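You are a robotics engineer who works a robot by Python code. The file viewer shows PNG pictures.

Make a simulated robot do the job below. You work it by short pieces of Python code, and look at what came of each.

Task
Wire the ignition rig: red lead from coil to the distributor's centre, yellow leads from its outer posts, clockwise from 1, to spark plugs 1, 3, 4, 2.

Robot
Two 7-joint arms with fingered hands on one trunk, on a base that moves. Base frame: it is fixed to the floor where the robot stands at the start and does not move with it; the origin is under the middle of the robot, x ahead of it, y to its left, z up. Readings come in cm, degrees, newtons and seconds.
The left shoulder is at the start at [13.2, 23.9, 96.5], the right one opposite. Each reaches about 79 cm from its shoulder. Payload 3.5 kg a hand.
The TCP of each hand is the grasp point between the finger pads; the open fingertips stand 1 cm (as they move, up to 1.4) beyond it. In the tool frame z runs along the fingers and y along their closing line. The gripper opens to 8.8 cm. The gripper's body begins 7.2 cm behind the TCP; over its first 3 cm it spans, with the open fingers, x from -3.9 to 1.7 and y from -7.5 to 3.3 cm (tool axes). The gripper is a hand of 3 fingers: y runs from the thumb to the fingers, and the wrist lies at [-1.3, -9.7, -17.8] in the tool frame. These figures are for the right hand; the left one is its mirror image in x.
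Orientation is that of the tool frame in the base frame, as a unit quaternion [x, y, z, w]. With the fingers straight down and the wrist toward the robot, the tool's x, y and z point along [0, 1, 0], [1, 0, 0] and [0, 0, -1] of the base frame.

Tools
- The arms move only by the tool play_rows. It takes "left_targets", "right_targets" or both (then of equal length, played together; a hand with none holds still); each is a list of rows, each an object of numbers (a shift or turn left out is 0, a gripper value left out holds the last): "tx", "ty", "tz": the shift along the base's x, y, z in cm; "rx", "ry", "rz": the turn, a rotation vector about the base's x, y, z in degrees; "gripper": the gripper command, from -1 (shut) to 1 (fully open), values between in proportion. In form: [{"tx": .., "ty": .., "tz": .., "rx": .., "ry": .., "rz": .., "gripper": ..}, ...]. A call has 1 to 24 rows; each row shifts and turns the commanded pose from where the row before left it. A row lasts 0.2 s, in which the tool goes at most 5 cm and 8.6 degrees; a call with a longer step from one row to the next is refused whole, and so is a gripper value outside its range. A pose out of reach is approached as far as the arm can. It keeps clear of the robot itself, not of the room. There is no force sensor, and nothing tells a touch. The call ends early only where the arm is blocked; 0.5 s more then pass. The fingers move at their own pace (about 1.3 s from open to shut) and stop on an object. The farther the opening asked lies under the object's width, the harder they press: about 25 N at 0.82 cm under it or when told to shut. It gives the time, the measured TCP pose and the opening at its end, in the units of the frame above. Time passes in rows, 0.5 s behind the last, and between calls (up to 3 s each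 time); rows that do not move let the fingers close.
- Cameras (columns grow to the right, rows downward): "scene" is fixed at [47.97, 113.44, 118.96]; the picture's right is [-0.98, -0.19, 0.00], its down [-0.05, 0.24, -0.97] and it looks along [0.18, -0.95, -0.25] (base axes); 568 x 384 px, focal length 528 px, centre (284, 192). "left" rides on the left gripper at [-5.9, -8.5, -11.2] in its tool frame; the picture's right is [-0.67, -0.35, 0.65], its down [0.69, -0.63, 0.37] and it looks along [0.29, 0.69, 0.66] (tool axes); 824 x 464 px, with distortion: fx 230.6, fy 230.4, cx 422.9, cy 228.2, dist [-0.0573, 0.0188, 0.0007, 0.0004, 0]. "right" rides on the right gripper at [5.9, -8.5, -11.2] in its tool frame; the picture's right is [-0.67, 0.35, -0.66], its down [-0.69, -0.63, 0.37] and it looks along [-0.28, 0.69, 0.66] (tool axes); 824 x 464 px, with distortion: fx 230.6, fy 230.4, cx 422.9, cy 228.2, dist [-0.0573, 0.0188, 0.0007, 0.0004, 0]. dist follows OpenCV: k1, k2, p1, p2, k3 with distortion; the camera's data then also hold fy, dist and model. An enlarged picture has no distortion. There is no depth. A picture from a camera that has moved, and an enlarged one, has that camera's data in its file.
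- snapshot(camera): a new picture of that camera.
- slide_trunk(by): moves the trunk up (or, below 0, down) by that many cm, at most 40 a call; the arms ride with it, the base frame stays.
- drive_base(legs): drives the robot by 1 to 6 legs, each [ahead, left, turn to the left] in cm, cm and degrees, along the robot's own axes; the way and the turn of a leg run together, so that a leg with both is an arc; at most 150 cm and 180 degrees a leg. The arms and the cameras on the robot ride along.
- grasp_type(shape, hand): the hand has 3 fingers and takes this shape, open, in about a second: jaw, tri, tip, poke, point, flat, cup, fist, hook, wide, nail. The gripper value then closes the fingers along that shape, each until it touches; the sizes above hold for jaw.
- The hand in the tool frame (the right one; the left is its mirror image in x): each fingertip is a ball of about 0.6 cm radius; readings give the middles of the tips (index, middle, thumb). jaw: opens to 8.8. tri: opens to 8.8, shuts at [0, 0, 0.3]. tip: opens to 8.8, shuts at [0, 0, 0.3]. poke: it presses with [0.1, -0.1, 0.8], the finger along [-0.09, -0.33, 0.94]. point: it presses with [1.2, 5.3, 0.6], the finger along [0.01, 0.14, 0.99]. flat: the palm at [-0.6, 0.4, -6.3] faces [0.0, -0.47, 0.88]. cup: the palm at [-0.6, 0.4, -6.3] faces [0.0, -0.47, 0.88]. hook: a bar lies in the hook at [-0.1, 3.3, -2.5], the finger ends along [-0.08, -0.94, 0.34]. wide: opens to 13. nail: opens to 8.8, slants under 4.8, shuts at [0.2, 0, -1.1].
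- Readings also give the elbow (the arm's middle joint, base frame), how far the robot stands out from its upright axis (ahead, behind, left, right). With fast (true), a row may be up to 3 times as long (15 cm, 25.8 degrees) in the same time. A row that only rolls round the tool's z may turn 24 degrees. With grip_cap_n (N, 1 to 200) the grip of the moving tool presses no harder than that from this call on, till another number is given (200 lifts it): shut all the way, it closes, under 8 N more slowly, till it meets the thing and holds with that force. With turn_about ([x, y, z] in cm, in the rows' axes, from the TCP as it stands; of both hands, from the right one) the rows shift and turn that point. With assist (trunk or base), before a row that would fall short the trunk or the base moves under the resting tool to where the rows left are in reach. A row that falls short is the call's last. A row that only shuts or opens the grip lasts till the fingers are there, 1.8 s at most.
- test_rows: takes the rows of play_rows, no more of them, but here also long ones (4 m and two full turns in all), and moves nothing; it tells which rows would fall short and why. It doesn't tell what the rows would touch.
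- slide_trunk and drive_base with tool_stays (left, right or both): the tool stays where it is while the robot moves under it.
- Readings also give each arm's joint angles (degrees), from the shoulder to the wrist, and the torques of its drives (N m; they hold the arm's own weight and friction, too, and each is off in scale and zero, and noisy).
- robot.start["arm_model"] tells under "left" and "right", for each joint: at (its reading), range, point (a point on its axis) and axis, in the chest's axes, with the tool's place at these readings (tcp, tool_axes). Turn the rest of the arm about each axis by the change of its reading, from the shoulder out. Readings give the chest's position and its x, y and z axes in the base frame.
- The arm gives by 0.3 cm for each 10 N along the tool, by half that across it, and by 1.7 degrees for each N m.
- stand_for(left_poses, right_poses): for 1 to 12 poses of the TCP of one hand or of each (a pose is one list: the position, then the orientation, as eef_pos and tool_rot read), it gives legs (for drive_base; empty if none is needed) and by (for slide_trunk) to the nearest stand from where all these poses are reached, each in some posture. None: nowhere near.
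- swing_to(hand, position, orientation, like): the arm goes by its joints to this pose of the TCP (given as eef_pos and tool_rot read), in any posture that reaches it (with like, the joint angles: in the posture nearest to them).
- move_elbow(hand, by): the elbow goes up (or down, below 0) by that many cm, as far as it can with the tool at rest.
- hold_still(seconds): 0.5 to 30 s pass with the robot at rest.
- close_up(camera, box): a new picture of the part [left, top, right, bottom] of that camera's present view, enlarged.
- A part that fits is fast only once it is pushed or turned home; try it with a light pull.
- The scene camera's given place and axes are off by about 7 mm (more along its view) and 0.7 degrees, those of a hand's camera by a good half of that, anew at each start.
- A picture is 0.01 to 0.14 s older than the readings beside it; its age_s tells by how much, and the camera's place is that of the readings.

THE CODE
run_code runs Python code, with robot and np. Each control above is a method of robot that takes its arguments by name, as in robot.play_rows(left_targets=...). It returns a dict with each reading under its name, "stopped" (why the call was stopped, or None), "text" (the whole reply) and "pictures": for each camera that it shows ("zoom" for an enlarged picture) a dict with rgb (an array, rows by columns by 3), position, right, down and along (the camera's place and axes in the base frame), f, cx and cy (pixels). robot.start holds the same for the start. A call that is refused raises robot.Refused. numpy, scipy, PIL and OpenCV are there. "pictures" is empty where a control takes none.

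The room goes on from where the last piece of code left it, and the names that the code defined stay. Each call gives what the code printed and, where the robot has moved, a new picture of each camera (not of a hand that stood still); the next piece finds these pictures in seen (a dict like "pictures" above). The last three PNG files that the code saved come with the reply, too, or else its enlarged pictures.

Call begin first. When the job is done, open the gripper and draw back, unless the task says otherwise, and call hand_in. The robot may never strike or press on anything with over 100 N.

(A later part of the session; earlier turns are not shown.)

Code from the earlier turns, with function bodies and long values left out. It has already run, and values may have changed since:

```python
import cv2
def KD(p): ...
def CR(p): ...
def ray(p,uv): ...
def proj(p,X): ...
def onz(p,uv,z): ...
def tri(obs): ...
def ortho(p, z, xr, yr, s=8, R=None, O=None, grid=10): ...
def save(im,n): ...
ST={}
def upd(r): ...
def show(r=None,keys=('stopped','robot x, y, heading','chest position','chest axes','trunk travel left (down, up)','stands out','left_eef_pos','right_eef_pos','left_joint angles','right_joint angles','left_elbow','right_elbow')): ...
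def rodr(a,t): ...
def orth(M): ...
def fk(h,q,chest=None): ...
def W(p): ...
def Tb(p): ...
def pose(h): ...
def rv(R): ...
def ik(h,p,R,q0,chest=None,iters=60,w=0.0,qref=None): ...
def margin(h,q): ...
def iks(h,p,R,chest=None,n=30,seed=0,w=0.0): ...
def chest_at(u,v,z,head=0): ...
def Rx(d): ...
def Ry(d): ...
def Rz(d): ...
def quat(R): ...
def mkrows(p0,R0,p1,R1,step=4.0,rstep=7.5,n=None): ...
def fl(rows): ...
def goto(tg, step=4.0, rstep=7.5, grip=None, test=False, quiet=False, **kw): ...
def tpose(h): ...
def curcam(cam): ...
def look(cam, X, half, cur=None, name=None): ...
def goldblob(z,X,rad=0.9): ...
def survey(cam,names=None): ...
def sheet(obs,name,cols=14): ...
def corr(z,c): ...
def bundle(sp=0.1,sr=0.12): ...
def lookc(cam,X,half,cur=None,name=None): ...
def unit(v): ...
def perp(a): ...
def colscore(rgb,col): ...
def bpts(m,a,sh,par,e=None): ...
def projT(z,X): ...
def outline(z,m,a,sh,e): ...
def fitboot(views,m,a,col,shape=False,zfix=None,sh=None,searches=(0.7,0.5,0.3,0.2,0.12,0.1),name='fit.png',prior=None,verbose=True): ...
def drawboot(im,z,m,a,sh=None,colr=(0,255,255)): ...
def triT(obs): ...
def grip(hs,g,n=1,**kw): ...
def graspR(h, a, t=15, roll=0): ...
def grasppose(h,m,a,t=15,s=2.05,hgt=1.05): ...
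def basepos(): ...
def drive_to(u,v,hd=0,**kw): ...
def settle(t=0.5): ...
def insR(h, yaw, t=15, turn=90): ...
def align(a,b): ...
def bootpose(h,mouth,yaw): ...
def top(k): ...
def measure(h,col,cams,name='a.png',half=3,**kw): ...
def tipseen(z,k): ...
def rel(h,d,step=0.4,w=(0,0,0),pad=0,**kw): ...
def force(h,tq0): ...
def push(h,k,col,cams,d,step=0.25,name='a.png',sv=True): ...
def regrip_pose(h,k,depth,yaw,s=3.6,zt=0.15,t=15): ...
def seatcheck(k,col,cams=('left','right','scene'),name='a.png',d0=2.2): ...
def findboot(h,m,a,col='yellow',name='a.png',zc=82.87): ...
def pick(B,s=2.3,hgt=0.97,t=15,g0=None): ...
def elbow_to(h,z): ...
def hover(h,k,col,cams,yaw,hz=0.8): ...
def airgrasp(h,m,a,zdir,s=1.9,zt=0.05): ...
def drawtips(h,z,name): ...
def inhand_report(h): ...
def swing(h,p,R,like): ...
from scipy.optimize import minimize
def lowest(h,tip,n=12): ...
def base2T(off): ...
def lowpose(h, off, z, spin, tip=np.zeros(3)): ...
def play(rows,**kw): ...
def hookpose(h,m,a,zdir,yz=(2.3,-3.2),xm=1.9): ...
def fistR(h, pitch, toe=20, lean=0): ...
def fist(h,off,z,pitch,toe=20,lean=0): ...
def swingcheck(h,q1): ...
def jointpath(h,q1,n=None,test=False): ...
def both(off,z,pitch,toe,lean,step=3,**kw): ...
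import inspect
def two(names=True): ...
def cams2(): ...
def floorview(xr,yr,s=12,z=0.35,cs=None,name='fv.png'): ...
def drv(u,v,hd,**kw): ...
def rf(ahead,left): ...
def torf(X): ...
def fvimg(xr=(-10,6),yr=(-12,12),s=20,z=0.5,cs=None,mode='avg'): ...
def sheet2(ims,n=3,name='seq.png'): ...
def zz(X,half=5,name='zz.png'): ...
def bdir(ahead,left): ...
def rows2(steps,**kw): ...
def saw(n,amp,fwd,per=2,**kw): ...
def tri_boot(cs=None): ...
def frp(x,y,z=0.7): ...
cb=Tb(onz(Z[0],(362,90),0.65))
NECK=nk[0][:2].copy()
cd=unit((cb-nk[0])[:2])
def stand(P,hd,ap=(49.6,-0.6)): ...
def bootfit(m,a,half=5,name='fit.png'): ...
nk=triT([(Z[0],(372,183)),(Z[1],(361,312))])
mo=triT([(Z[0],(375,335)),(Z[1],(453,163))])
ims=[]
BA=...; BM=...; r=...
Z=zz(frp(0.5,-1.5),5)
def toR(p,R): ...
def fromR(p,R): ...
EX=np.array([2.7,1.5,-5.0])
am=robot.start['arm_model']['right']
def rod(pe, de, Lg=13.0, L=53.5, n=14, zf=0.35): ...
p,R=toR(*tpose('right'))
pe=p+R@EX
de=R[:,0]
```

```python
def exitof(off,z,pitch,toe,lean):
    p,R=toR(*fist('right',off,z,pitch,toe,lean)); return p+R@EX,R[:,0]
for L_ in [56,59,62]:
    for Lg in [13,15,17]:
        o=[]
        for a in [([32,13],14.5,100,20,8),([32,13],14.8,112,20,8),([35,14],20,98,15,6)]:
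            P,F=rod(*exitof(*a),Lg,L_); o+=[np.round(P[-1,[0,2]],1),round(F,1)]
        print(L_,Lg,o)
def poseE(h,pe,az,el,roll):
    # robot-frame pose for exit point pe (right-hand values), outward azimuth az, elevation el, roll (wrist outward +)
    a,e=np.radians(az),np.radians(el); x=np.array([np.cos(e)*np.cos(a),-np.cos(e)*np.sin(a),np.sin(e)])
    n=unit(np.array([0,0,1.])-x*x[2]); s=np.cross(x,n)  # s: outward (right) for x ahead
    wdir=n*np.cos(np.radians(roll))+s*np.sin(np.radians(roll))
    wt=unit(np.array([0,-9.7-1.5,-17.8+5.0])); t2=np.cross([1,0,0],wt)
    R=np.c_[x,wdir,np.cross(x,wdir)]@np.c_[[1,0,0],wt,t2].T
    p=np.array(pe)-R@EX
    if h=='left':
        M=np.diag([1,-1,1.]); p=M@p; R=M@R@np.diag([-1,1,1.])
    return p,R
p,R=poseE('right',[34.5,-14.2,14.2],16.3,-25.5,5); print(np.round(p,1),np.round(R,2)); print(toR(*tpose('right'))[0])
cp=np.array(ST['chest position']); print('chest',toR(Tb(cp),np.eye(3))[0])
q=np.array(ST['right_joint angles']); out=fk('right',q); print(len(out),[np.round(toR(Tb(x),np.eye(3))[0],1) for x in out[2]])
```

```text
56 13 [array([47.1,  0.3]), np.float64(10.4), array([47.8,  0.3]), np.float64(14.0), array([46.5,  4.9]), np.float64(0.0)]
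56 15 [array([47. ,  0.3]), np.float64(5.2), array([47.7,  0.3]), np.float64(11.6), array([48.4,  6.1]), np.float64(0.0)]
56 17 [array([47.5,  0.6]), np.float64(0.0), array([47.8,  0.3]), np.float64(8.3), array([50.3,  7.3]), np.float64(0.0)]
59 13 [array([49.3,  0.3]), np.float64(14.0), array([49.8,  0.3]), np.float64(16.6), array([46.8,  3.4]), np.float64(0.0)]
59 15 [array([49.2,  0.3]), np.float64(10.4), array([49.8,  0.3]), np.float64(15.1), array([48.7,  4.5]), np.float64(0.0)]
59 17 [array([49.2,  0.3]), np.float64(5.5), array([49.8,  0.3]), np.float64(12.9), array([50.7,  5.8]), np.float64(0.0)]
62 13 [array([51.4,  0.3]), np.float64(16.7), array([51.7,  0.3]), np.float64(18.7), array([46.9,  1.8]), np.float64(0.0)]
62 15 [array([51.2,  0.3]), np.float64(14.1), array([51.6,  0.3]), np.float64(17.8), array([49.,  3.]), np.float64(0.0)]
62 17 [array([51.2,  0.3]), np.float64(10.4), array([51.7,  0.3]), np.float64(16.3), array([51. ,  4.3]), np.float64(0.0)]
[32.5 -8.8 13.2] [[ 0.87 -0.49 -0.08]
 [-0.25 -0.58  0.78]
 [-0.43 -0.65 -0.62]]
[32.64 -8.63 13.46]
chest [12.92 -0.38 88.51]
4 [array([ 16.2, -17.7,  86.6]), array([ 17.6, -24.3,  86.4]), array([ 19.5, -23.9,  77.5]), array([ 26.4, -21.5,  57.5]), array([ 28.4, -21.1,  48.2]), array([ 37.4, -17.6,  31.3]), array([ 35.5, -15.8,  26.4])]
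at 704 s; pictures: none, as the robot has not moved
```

```python
for Lg in [19,20,21]:
    o=[]
    for a in [([32,13],14.5,100,20,8),([32,13],14.8,112,20,8),([35,14],20,98,15,6)]:
        P,F=rod(*exitof(*a),Lg,58.5); o+=[np.round(P[-1,[0,2]],1),round(F,1)]
    print(Lg,o)
SHO=np.array([17.6,-24.3,86.4])
def wristd(p,R): return np.linalg.norm(p+R@np.array([-1.3,-9.7,-17.8])-SHO)
print('now',wristd(*toR(*tpose('right'))), ST['right_joint angles'])
res=[]
for x in [30,34]:
  for y in [14,18,22]:
    for az in [0,20,40]:
      for el in [-25,-40,-55]:
        best=None
        for roll in range(-40,41,10):
            for z in np.arange(9,26,0.25):
                if wristd(*poseE('right',[x,-y,z],az,el,roll))<58.9:
                    if best is None or z<best[0]: best=(z,roll)
                    break
        if best:
            a,e=np.radians(az),np.radians(el); de=np.array([np.cos(e)*np.cos(a),-np.cos(e)*np.sin(a),np.sin(e)])
            P,F=rod(np.array([x,-y,best[0]]),de,20,58.5,n=10)
            res.append((round(F,1),x,y,az,el,best,np.round(P[-1],1),int((P[:,2]<0.7).sum())))
for r_ in sorted(res,key=lambda t:-t[0])[:30]: print(r_)
```

```text
19 [array([49.5,  0.7]), np.float64(0.0), array([49.7,  0.3]), np.float64(9.2), array([52.4,  7.4]), np.float64(0.0)]
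20 [array([50.2,  1.4]), np.float64(0.0), array([49.7,  0.3]), np.float64(7.5), array([53.2,  8.1]), np.float64(0.0)]
21 [array([50.9,  2. ]), np.float64(0.0), array([49.8,  0.3]), np.float64(5.5), array([53.9,  8.7]), np.float64(0.0)]
now 59.08966816586975 [44.7, 1.9, -13.9, 17.5, 55.5, -56.2, 117.2]
(np.float64(35.5), 30, 14, 40, -55, (np.float64(17.75), 20), array([40.2,  0. ,  0.2]), 2)
(np.float64(32.9), 30, 14, 40, -40, (np.float64(14.5), 20), array([43.7, -0. ,  0.2]), 2)
(np.float64(20.5), 34, 14, 40, -40, (np.float64(15.75), 20), array([46.5, -0.1,  0.2]), 2)
(np.float64(17.2), 30, 14, 20, -40, (np.float64(15.5), 10), array([44.4,  0. ,  0.3]), 2)
(np.float64(14.2), 30, 14, 40, -25, (np.float64(12.5), 10), array([45.2, -0.1,  0.3]), 2)
(np.float64(14.1), 34, 14, 40, -55, (np.float64(19.0), 20), array([42.5, -0. ,  0.3]), 2)
(np.float64(12.4), 30, 14, 0, -40, (np.float64(16.25), 10), array([45. ,  0.1,  0.3]), 2)
(np.float64(11.5), 30, 14, 20, -55, (np.float64(19.0), 20), array([40.1,  0.1,  0.3]), 2)
(np.float64(5.5), 30, 14, 20, -25, (np.float64(13.0), 10), array([46.5,  0. ,  0.3]), 2)
(np.float64(5.2), 34, 14, 40, -25, (np.float64(13.5), 10), array([48.5, -0.1,  0.3]), 2)
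(np.float64(4.2), 30, 14, 0, -25, (np.float64(13.5), 10), array([47.5,  0.1,  0.3]), 2)
(np.float64(3.5), 34, 14, 20, -40, (np.float64(16.75), 20), array([47.2,  0. ,  0.3]), 2)
(np.float64(3.0), 30, 18, 40, -40, (np.float64(14.5), 10), array([39.8, -0.3,  0.3]), 2)
(np.float64(0.0), 30, 14, 0, -55, (np.float64(20.25), 10), array([40. ,  0.1,  0.7]), 1)
(np.float64(0.0), 30, 18, 0, -25, (np.float64(13.0), 0), array([45.2, -0. ,  1.3]), 0)
(np.float64(0.0), 30, 18, 0, -40, (np.float64(15.75), 10), array([42.3, -0. ,  1. ]), 0)
(np.float64(0.0), 30, 18, 0, -55, (np.float64(20.0), 0), array([38.9, -0. ,  2.9]), 0)
(np.float64(0.0), 30, 18, 20, -25, (np.float64(12.75), 10), array([44.2, -0.2,  1.6]), 0)
(np.float64(0.0), 30, 18, 20, -40, (np.float64(15.25), 10), array([41.5, -0.1,  1. ]), 0)
(np.float64(0.0), 30, 18, 20, -55, (np.float64(19.0), 10), array([38.3, -0.1,  2.4]), 0)
(np.float64(0.0), 30, 18, 40, -25, (np.float64(12.25), 10), array([42.4, -0.3,  1. ]), 0)
(np.float64(0.0), 30, 18, 40, -55, (np.float64(18.0), 10), array([36.9, -0.2,  1.5]), 0)
(np.float64(0.0), 30, 22, 0, -25, (np.float64(12.75), 0), array([42.3, -0.2,  3.7]), 0)
(np.float64(0.0), 30, 22, 0, -40, (np.float64(15.75), 0), array([40.1, -0.2,  4.2]), 0)
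(np.float64(0.0), 30, 22, 0, -55, (np.float64(19.75), 0), array([37.3, -0.3,  6.2]), 0)
(np.float64(0.0), 30, 22, 20, -25, (np.float64(12.75), 0), array([41.4, -0.5,  4.4]), 0)
(np.float64(0.0), 30, 22, 20, -40, (np.float64(15.25), 10), array([39.3, -0.4,  4.3]), 0)
(np.float64(0.0), 30, 22, 20, -55, (np.float64(19.25), 10), array([36.8, -0.4,  6.2]), 0)
(np.float64(0.0), 30, 22, 40, -25, (np.float64(12.25), 10), array([39.9, -0.8,  3.9]), 0)
(np.float64(0.0), 30, 22, 40, -40, (np.float64(14.75), 10), array([37.8, -0.7,  3.8]), 0)
at 704 s; pictures: none, as the robot has not moved
```

```python
def bothE(pe,az,el,roll,step=3,**kw):
    return goto({h:fromR(*poseE(h,[pe[0],-pe[1],pe[2]],az,el,roll)) for h in ['left','right']},step=step,**kw)
def camsee(p,R,X):
    c=p+R@np.array([5.9,-8.5,-11.2]); d=R.T@(np.array(X)-c); z=d@[-0.28,0.69,0.66]
    return np.round([423+230.6*(d@[-0.67,0.35,-0.66])/z,228+230.4*(d@[-0.69,-0.63,0.37])/z])
for pe,az,el,roll in [([33,14,15.5],40,-40,20),([32,14,14.5],40,-35,15),([31,13,14],35,-33,15),([32,12.5,14.2],30,-32,12)]:
    p,R=poseE('right',[pe[0],-pe[1],pe[2]],az,el,roll); P,F=rod(p+R@EX,R[:,0],20,58.5,n=10)
    print(pe,az,el,roll,'tcp',np.round(p,1),'wd',wristd(p,R).round(1),'nose',np.round(P[-3:],1).tolist(),F.round(1),camsee(p,R,P[-1]),camsee(p,R,P[-1]+[3,0,0]))
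    r=bothE(pe,az,el,roll,test=True,quiet=True)
```

```text
[33, 14, 15.5] 40 -40 20 tcp [34.2 -8.3 16.4] wd 58.7 nose [[45.1, -5.8, 1.0], [45.6, -3.0, 0.4], [45.8, -0.1, 0.2]] 23.3 [233. 215.] [195. 220.]
every row is in reach
left fingertips at the last pose, as now bent (base frame): [[13.2, -42.7, 18.5], [13.0, -43.8, 19.6], [12.5, -44.0, 12.8]]
right fingertips at the last pose, as now bent (base frame): [[35.9, -56.5, 18.3], [35.0, -57.2, 19.4], [35.7, -57.3, 12.3]]
[32, 14, 14.5] 40 -35 15 tcp [32.8 -8.2 14.8] wd 58.5 nose [[45.0, -5.8, 0.9], [45.5, -3.0, 0.4], [45.7, -0.1, 0.2]] 20.8 [218. 239.] [176. 244.]
every row is in reach
left fingertips at the last pose, as now bent (base frame): [[12.9, -43.8, 17.4], [12.8, -45.0, 18.4], [11.6, -44.6, 11.8]]
right fingertips at the last pose, as now bent (base frame): [[35.1, -57.3, 17.2], [34.1, -57.9, 18.3], [35.5, -58.3, 11.3]]
[31, 13, 14] 35 -33 15 tcp [31.3 -7.1 14.2] wd 58.7 nose [[45.4, -5.7, 1.0], [46.1, -2.9, 0.4], [46.3, -0.0, 0.2]] 21.6 [177. 229.] [124. 231.]
every row is in reach
left fingertips at the last pose, as now bent (base frame): [[13.2, -45.4, 16.9], [13.0, -46.5, 17.9], [11.9, -45.9, 11.2]]
right fingertips at the last pose, as now bent (base frame): [[33.6, -57.8, 16.7], [32.6, -58.5, 17.7], [34.3, -58.6, 10.7]]
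[32, 12.5, 14.2] 30 -32 12 tcp [31.6 -6.6 14.1] wd 58.9 nose [[47.0, -5.7, 1.1], [47.6, -2.9, 0.5], [47.9, 0.0, 0.3]] 17.5 [130. 217.] [ 63. 214.]
every row is in reach
left fingertips at the last pose, as now bent (base frame): [[14.2, -44.9, 17.0], [13.9, -46.1, 18.0], [12.5, -45.2, 11.4]]
right fingertips at the last pose, as now bent (base frame): [[33.5, -56.7, 16.9], [32.6, -57.5, 17.9], [34.5, -57.6, 11.0]]
at 704 s; pictures: scene
```

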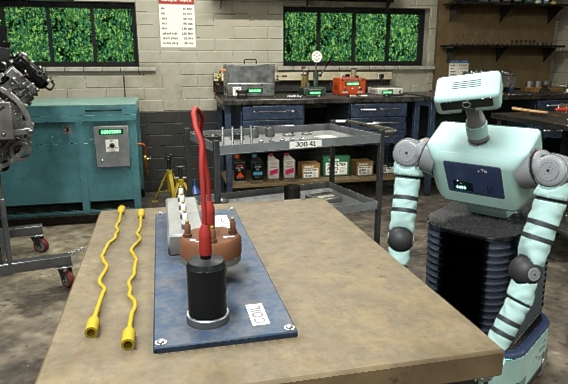

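```python
r=both([32,13],17,108,20,8,quiet=True); r=both([34,14],21,102,20,8,quiet=True)
r=bothE([33,14,23],40,-33,15)
NECK=np.array([11.12,-51.4]); FR={'hd':5,'o':np.array([NECK[0],NECK[1],0])}
stand(frp(4.8,-3.0),5,(45.7,-0.6))
settle(0.8)
r=bothE([32,14,18],40,-35,15,quiet=True); settle(0.5); r=bothE([32,14,14.5],40,-35,15,step=1.2); settle(0.5)
save(fvimg((-6,10),(-14,12),s=25,z=0.7),'fv.png')
Z=zz(frp(1.5,-1.5),5)
```

```text
left at [ -1.17 -48.03  23.34] err [0.2  0.07 0.16] rot err 0.23 q [ 21.  19. -26.  74.  76. -68. 158.] elb [-30. -40.  57.] w 0.0
right at [  8.07 -61.37  23.34] err [0.05 0.14 0.16] rot err 0.20 q [ 18.   8. -12.  74.  67. -79. 155.] elb [  1. -89.  57.] w 0.01
base [-29.2 -57.6   5.6] None
target in robot frame [45.5 -0.8]
left at [  2.73 -46.41  14.8 ] err [ 0.02 -0.13  0.01] rot err 0.53 q [ 35.   8. -20.  31.  85. -56. 125.] elb [-10. -31.  56.] w 0.0
right at [  4.28 -62.5   14.85] err [-0.02  0.08  0.06] rot err 0.14 q [ 35.   4.  -6.  29.  73. -60. 123.] elb [ -5. -80.  56.] w 0.01
at 714 s; pictures: scene, right, left, fv.png, zz.png
```

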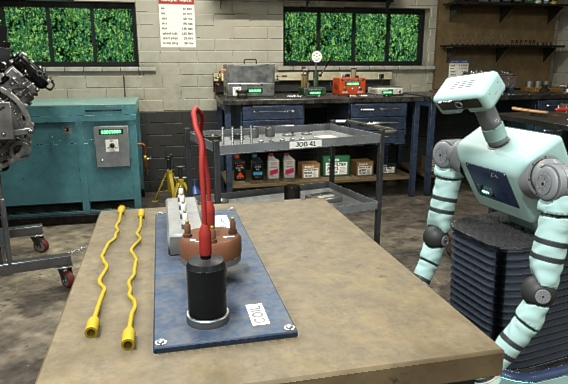

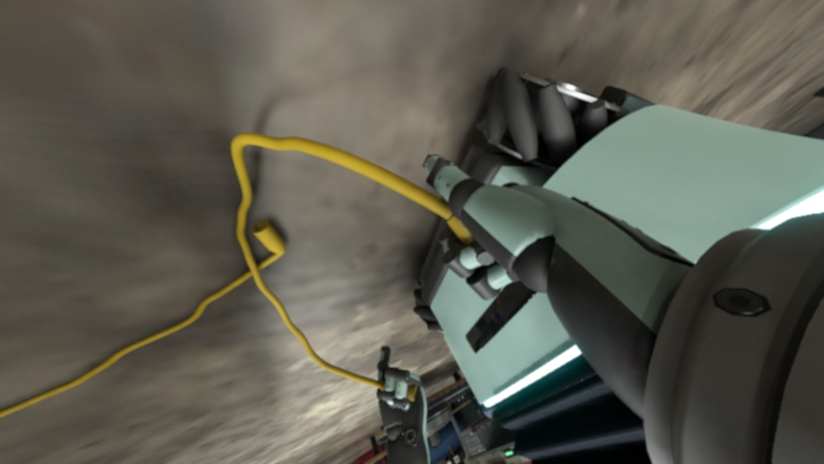

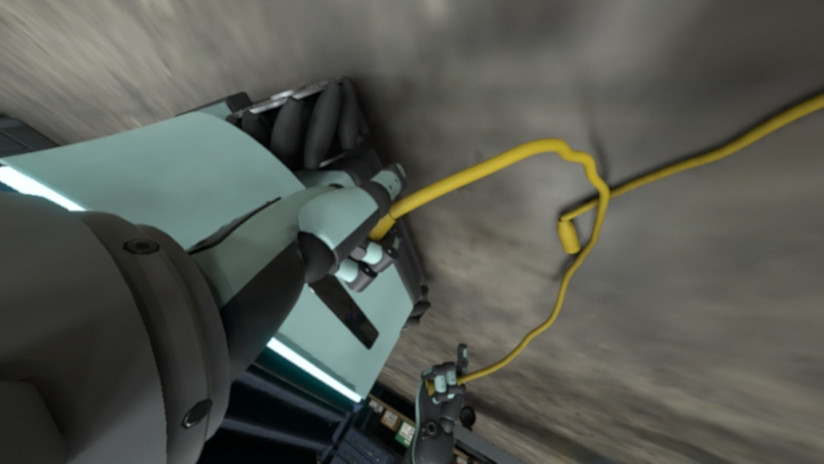

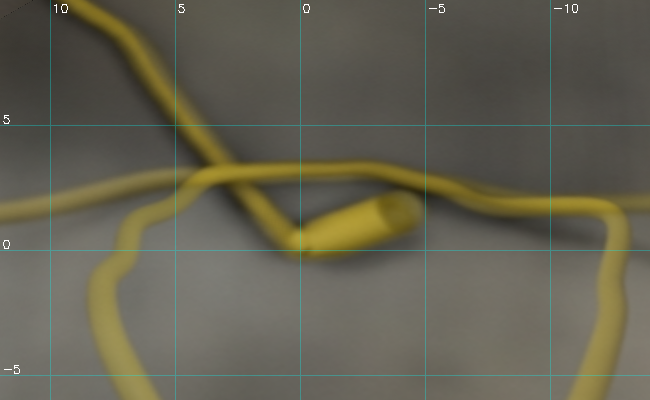

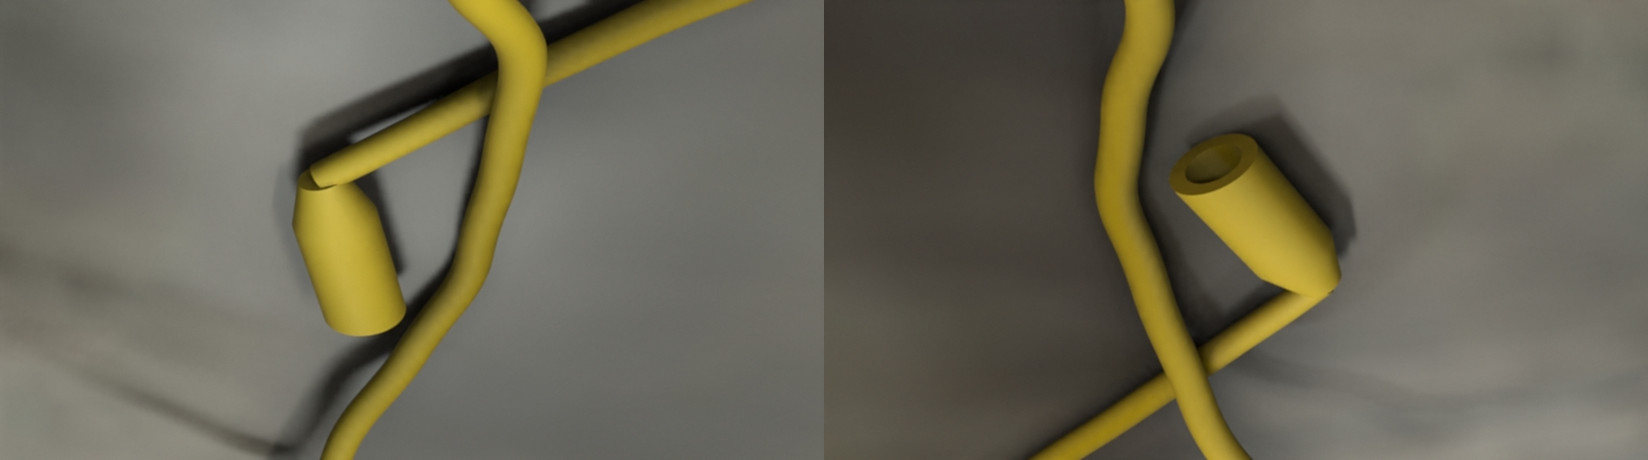

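```python
def pair(X,half=4.5,w=360):
    out=[]
    for c in ['left','right']:
        z=lookc(c,np.array(X,float),half); im=z['rgb']; h_,w_=im.shape[:2]; m=min(h_,w_)
        im=im[(h_-m)//2:(h_+m)//2,(w_-m)//2:(w_+m)//2]; out.append(cv2.resize(im,(w,w),interpolation=cv2.INTER_AREA))
    return np.hstack(out)
ims=[]
for i in range(4):
    upd(robot.drive_base(legs=[[-1.0,0,0]])); print(np.round(torf(NECK),1)); ims.append(pair(frp(0.8,-1.5),4))
sheet2(ims,2)
```

```text
[41.7  2.5]
[42.8  2.4]
[43.8  2.7]
[44.9  2.5]
at 719 s; pictures: scene, right, left, seq.png
```

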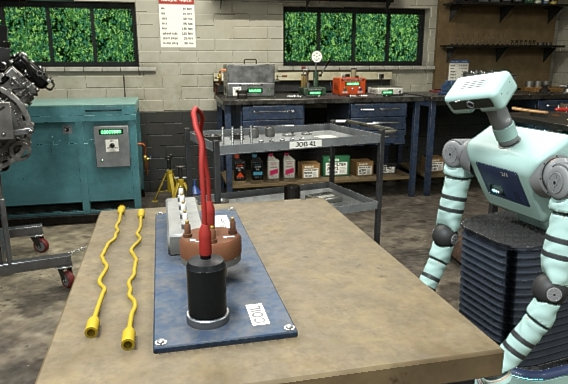

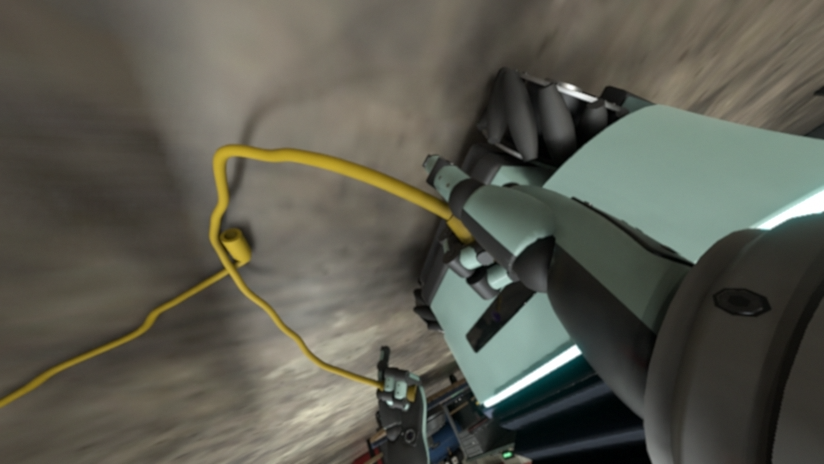

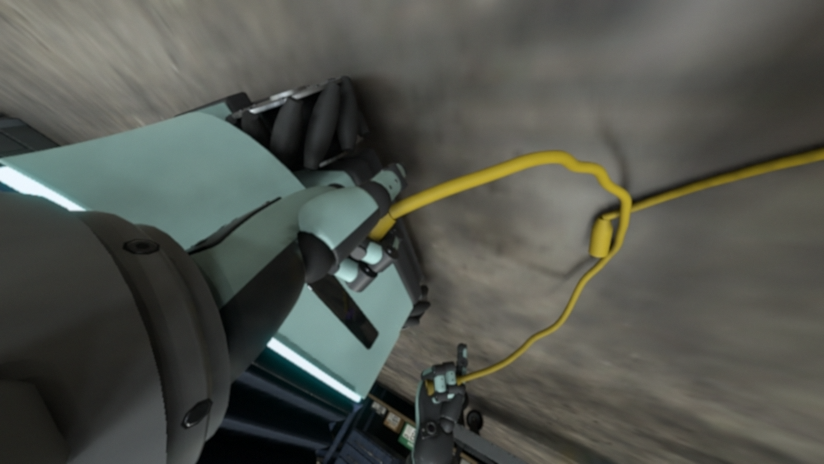

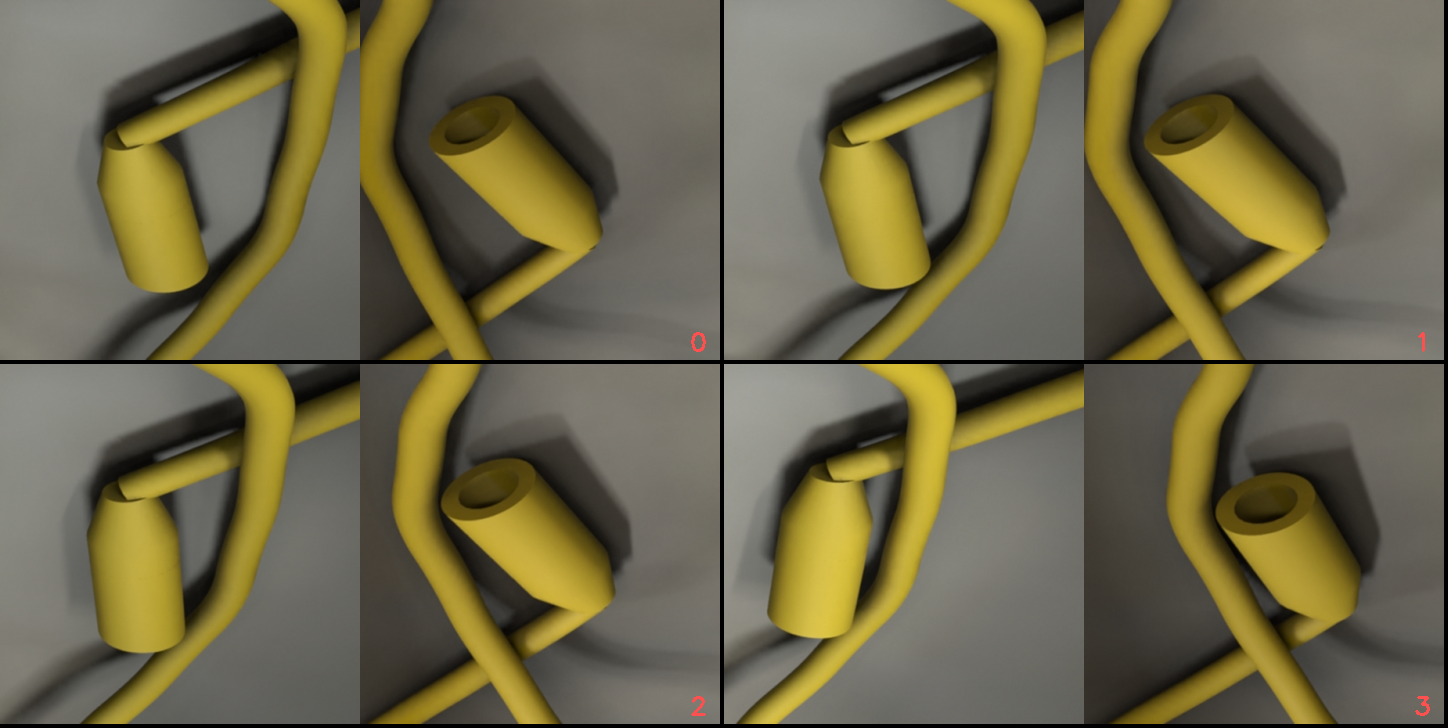

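```python
def bootfit(m,a,half=4.5,name='fit.png'):
    c=np.array(m)-np.array(a)*2.0
    Z=[lookc(k,c,half) for k in ['left','right']]
    res=fitboot(Z,np.array(m,float),unit(np.array(a,float)),'y',name=name,searches=(1.0,0.7,0.5,0.3,0.2,0.12,0.1))
    return res,Z
BM=frp(-0.2,-4.2,1.0); BA=unit(BM-frp(0,0,1.0))
(BM,BA),Z=bootfit(BM,BA)
def bothE2(pl,pr,step=1.0,**kw):
    return goto({h:fromR(*poseE(h,[a[0][0],-a[0][1],a[0][2]],*a[1:])) for h,a in [('left',pl),('right',pr)]},step=step,**kw)
r=bothE2(([32,14,15.0],45,-44,20),([32,14,16],40,-33,15),rstep=3); settle(0.5)
(BM,BA),Z=bootfit(BM,BA)
save(pair(frp(0.5,-1.5),4.5,460),'seq.png')
```

```text
mouth [ 11.4  -54.93   1.29] axis [0.192, -0.975, 0.113] n [67, 77] med 0.022 sd [0.008, 0.009, 0.014, 0.003, 0.008] 
left at [ -0.65 -46.61  16.17] err [-0.02 -0.16  0.08] rot err 0.26 q [ 42.   5.   4.  11.  88. -66. 111.] elb [-10. -32.  57.] w 0.0
right at [  0.04 -63.09  16.24] err [0.01 0.03 0.06] rot err 0.37 q [ 28.   5.  -9.  44.  69. -63. 132.] elb [-13. -81.  56.] w 0.01
mouth [ 11.38 -54.13   0.97] axis [0.21, -0.973, -0.098] n [30, 27] med 0.010 sd [0.013, 0.031, 0.05, 0.007, 0.023]
at 724 s; pictures: scene, right, left, fit.png, seq.png
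```

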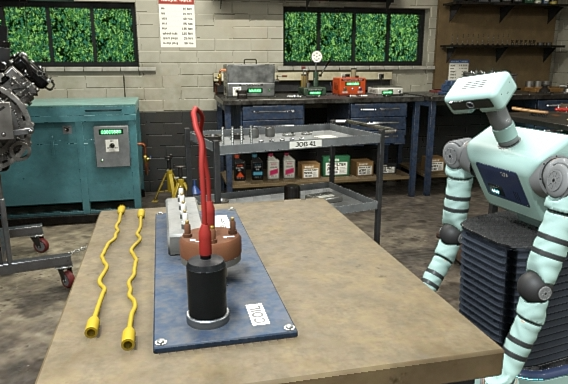

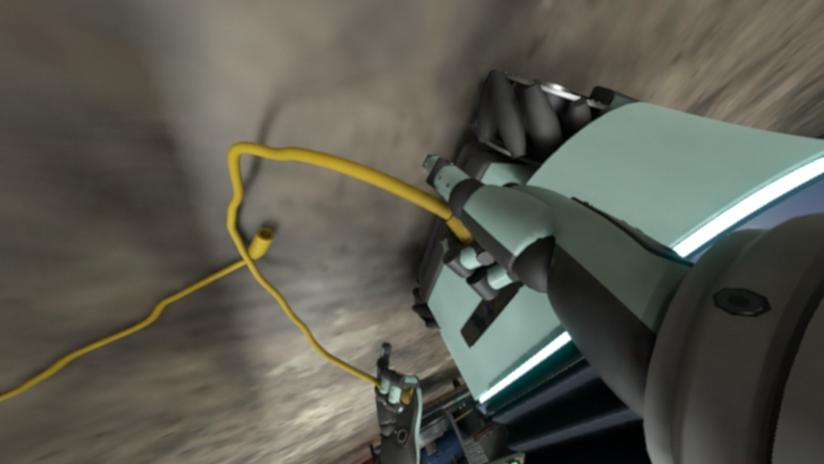

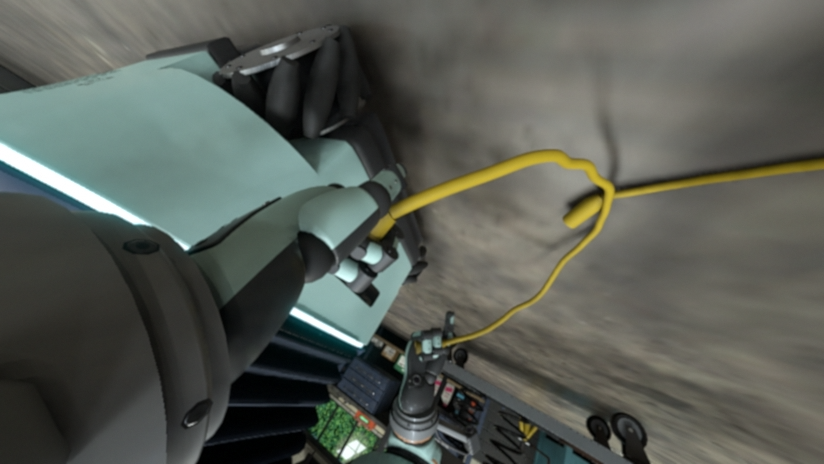

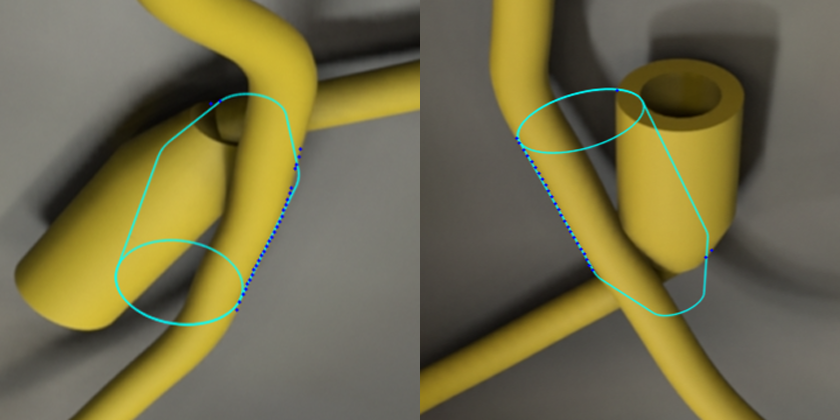

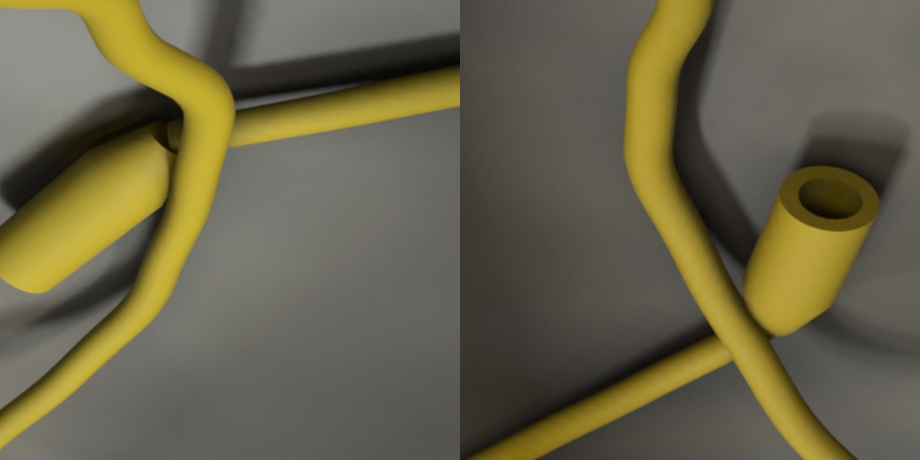

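```python
Z=zz(frp(-0.5,-1.5),5)
```

```text
at 728 s; pictures: zz.png
```

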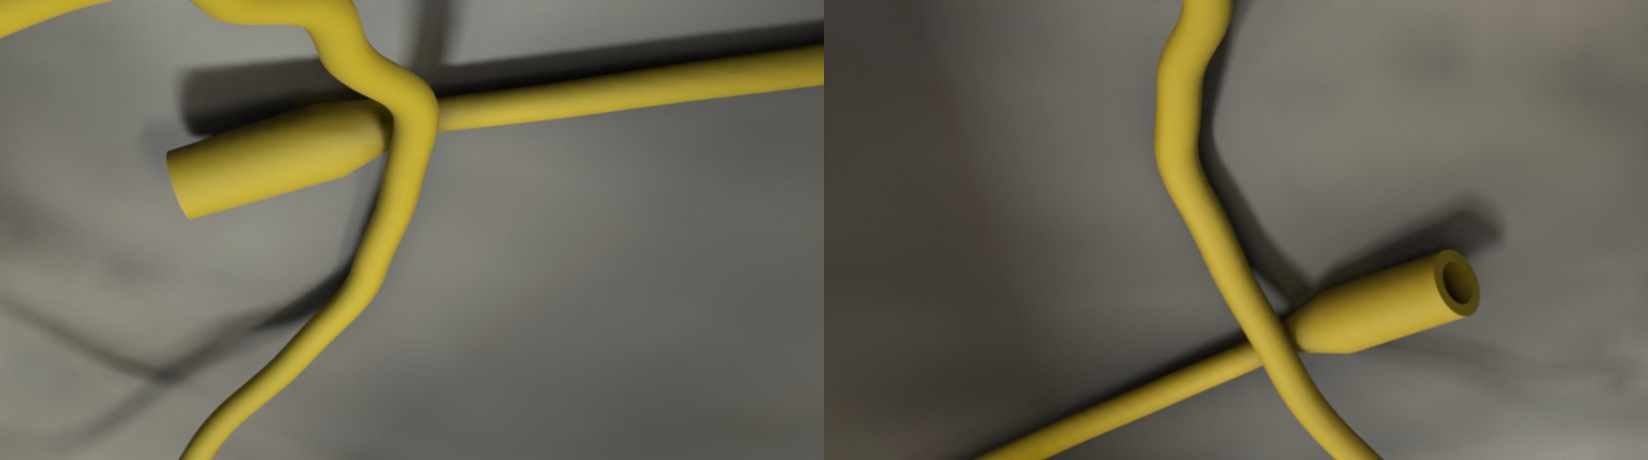

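```python
mo=triT([(Z[0],(179,185)),(Z[1],(633,283))]); nk=triT([(Z[0],(392,124)),(Z[1],(466,336))]); print(mo,nk)
BM,BA=mo[0],unit(mo[0]-nk[0])
(BM,BA),_=bootfit(BM,BA)
print(np.degrees(np.arcsin(BA[2])), np.degrees(np.arctan2(BA[1],BA[0])), BM-4.23*BA)
save(fvimg((-10,14),(-14,14),s=22,z=0.7),'fv.png')
```

```text
(array([  6.34, -52.05,   1.76]), array([0.06, 0.06])) (array([  9.69, -49.76,   0.78]), array([0.1, 0.1]))
mouth [  5.89 -51.35   1.51] axis [-0.864, -0.463, 0.196] n [71, 83] med 0.018 sd [0.006, 0.006, 0.006, 0.003, 0.003] 
11.324022307285295 -151.80966542840895 [  9.55 -49.39   0.68]
at 730 s; pictures: fit.png, fv.png
```

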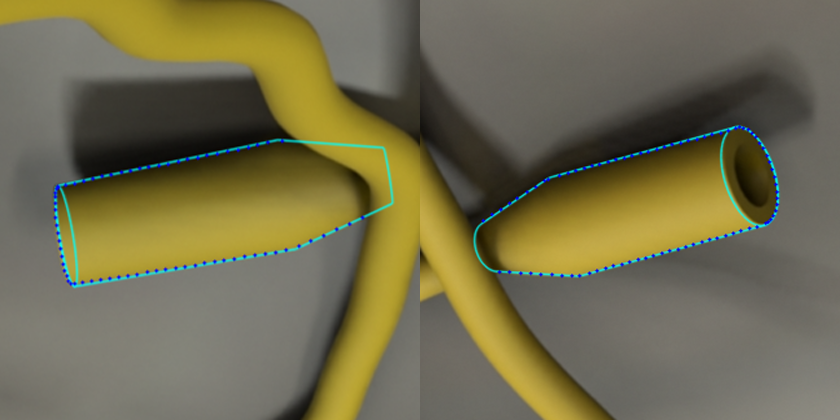

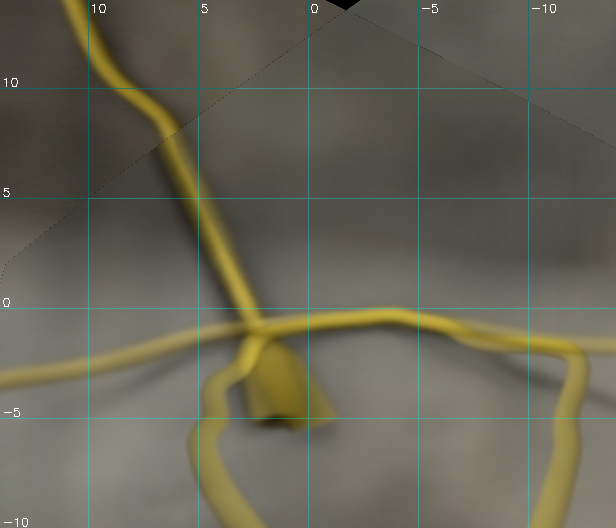

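```python
c=BM-2*BA
r=rows2([[0,0,4.0],[0,0,3.0]]); t0=r['time_s']
Zs=[lookc('right',c,4.5),lookc('left',c,4.5)]
t1=robot.snapshot(camera='scene').get('time_s'); print(t0,t1)
res=fitboot(Zs,BM-[0,0,0.3],BA,'y',searches=(1.0,0.7,0.5,0.3,0.2,0.12,0.1))
settle(1.0)
(BM,BA),_=bootfit(res[0],res[1],name='fit2.png')
print(BM-4.23*BA)
```

```text
730.6 None
mouth [  5.69 -51.17   1.04] axis [-0.92, -0.392, 0.008] n [78, 57] med 0.015 sd [0.005, 0.005, 0.008, 0.003, 0.004] 
mouth [  5.83 -51.23   0.82] axis [-0.922, -0.387, 0.003] n [50, 82] med 0.010 sd [0.004, 0.004, 0.007, 0.002, 0.003] 
[  9.73 -49.6    0.81]
at 732 s; pictures: scene, right, left, fit.png, fit2.png
```

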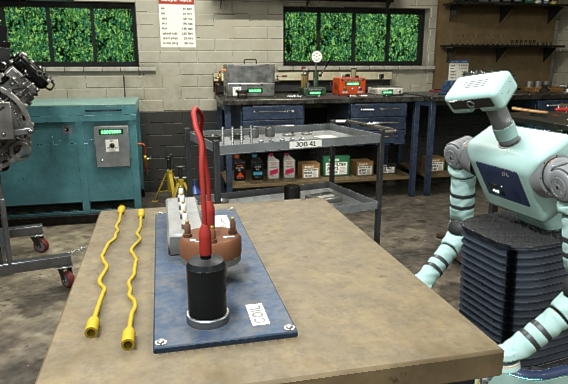

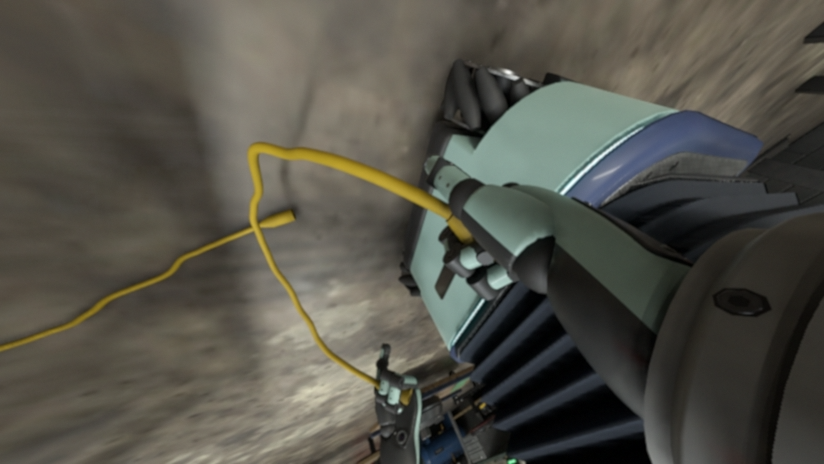

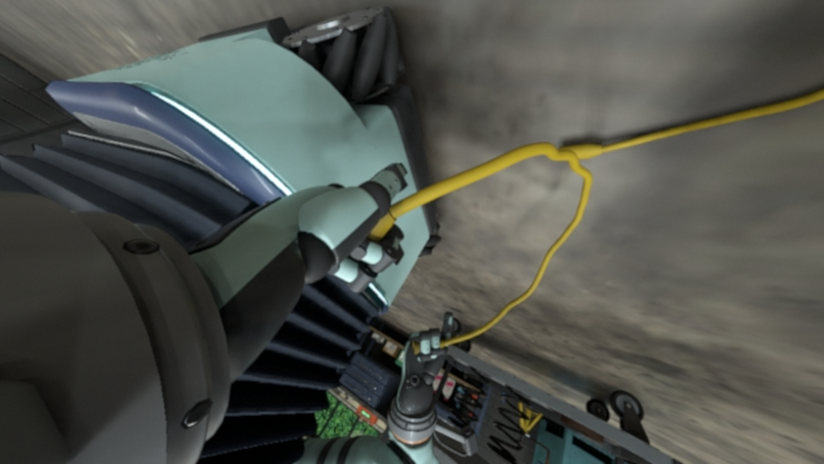

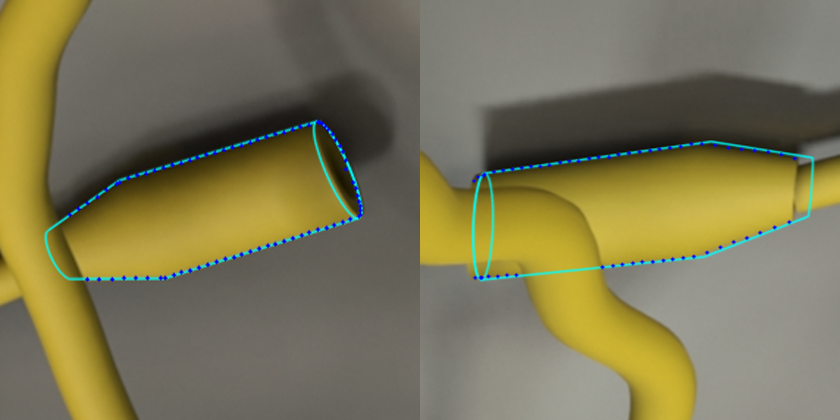

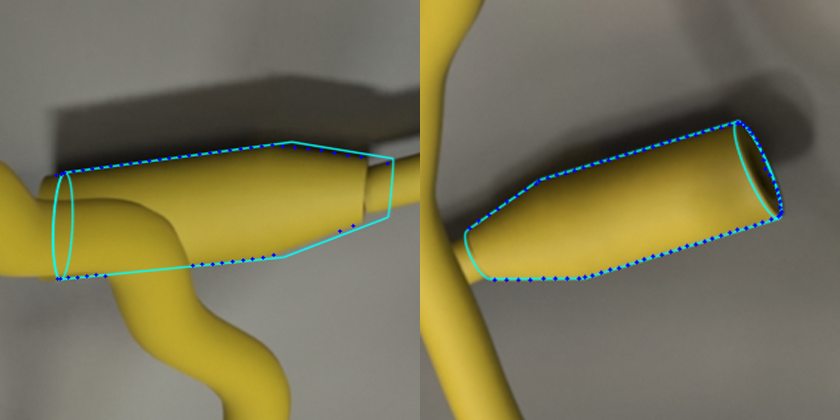

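```python
for z in [14.5,16,17,18,19,20]:
    p,R=poseE('right',[32,-14,z],40,-35,15); P,F=rod(p+R@EX,R[:,0],20,58.5,n=10); print(z,np.round(P[-1],1),F.round(1))
r=bothE([32,14,22],40,-35,15,quiet=True)
NECK=np.array([9.65,-49.55]); FR={'hd':-50,'o':np.array([NECK[0],NECK[1],0])}
stand(frp(-5,-4.2),-50,(44.5,-0.6)); settle(0.8)
r=bothE([32,14,18],40,-35,15,step=1.5,quiet=True); settle(0.6)
save(fvimg((-12,8),(-14,12),s=25,z=0.7),'fv.png')
Z=zz(frp(-3,-2.5),6)
```

```text
14.5 [45.7 -0.1  0.2] 20.8
16 [44.3 -0.1  0.3] 3.9
17 [44.  -0.1  1.1] 0.0
18 [44.  -0.1  2.1] 0.0
19 [44.  -0.1  3.1] 0.0
20 [44.  -0.1  4.1] 0.0
base [-24.5 -13.6 -49.8] None
target in robot frame [44.1 -0.6]
at 739 s; pictures: scene, right, left, fv.png, zz.png
```

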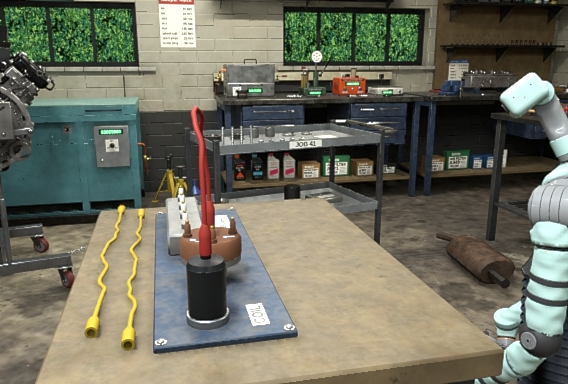

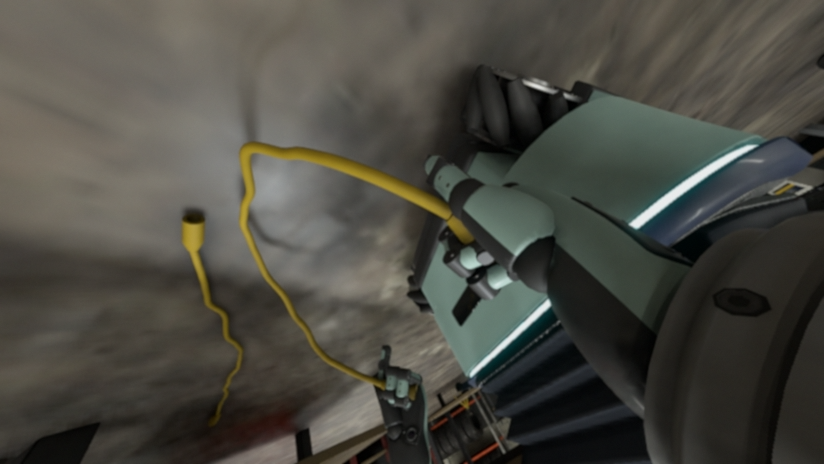

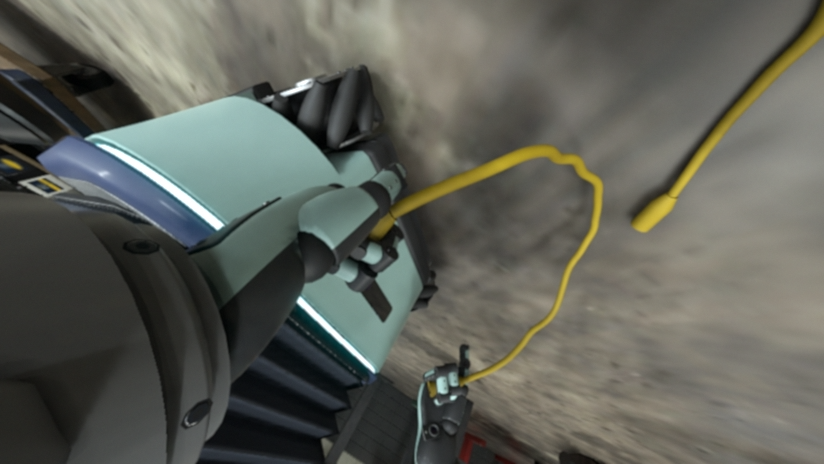

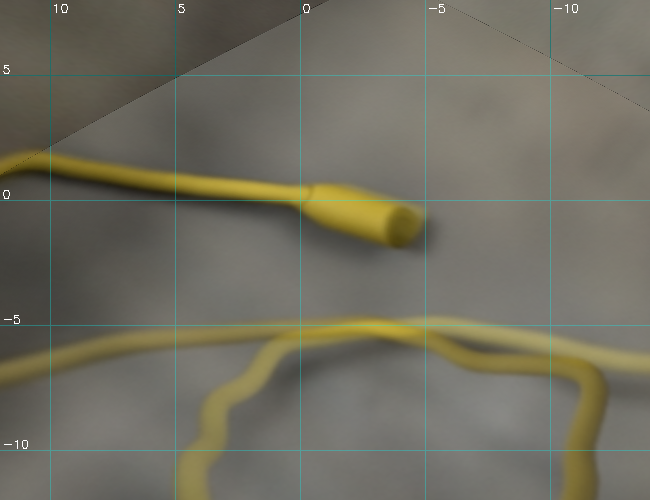

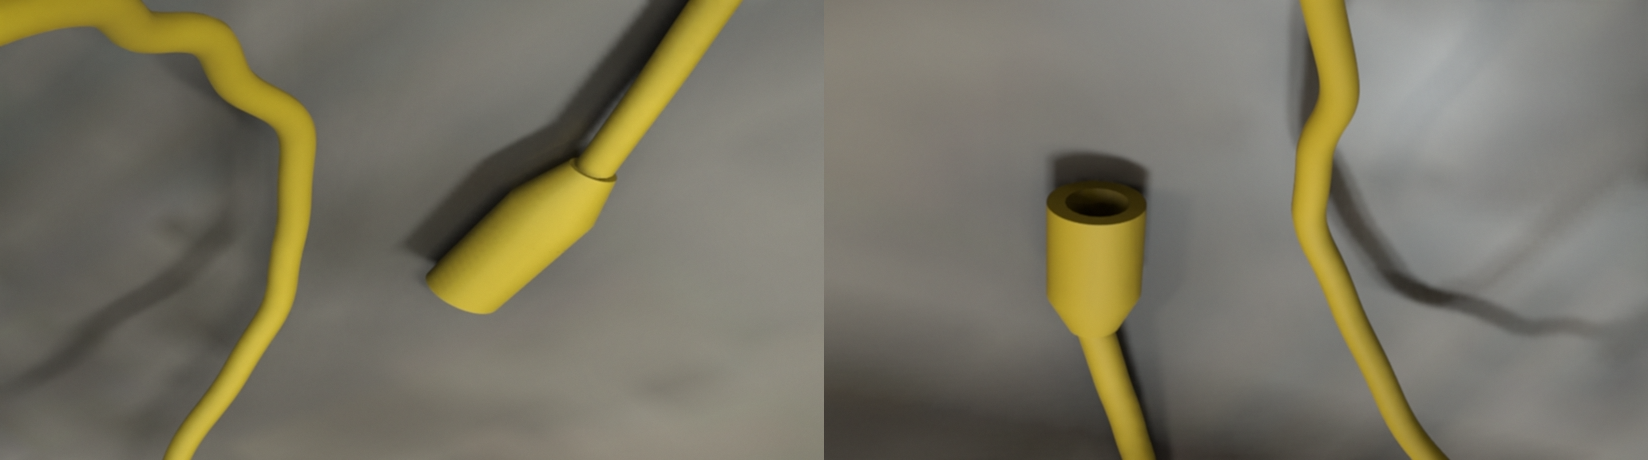

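```python
def toFR(X):
    h=np.radians(FR['hd']); d=np.array(X[:2])-FR['o'][:2]; return np.round([np.cos(h)*d[0]+np.sin(h)*d[1],-np.sin(h)*d[0]+np.cos(h)*d[1],X[2]],2)
ap=triT([(Z[0],(281,307)),(Z[1],(486,222))]); print(ap,toFR(ap[0]),torf(ap[0]))
mo=triT([(Z[0],(460,290)),(Z[1],(273,202))]); print(mo,toFR(mo[0]))
zt=18-(ap[0][2]-(mo[0][2]-0.85)-0.65); print(zt)
r=bothE([32,14,zt],40,-35,15,step=0.6,quiet=True); settle(0.6)
ims=[fvimg((-8,8),(-12,12),z=0.7)]
for d in [3.0,1.5]:
    upd(robot.drive_base(legs=[[d,0,0]])); print(np.round(torf(NECK),1)); ims.append(fvimg((-8,8),(-12,12),z=0.7))
sheet2(ims)
```

```text
(array([  3.11, -48.18,   2.41]), array([0.11, 0.11])) [-5.25 -4.13  2.41] [43.88 -0.56]
(array([  5.73, -51.32,   0.87]), array([0.02, 0.02])) [-1.16 -4.14  0.87]
16.253841520870804
[46.8  3.5]
[44.8  3.2]
at 743 s; pictures: scene, right, left, seq.png
```

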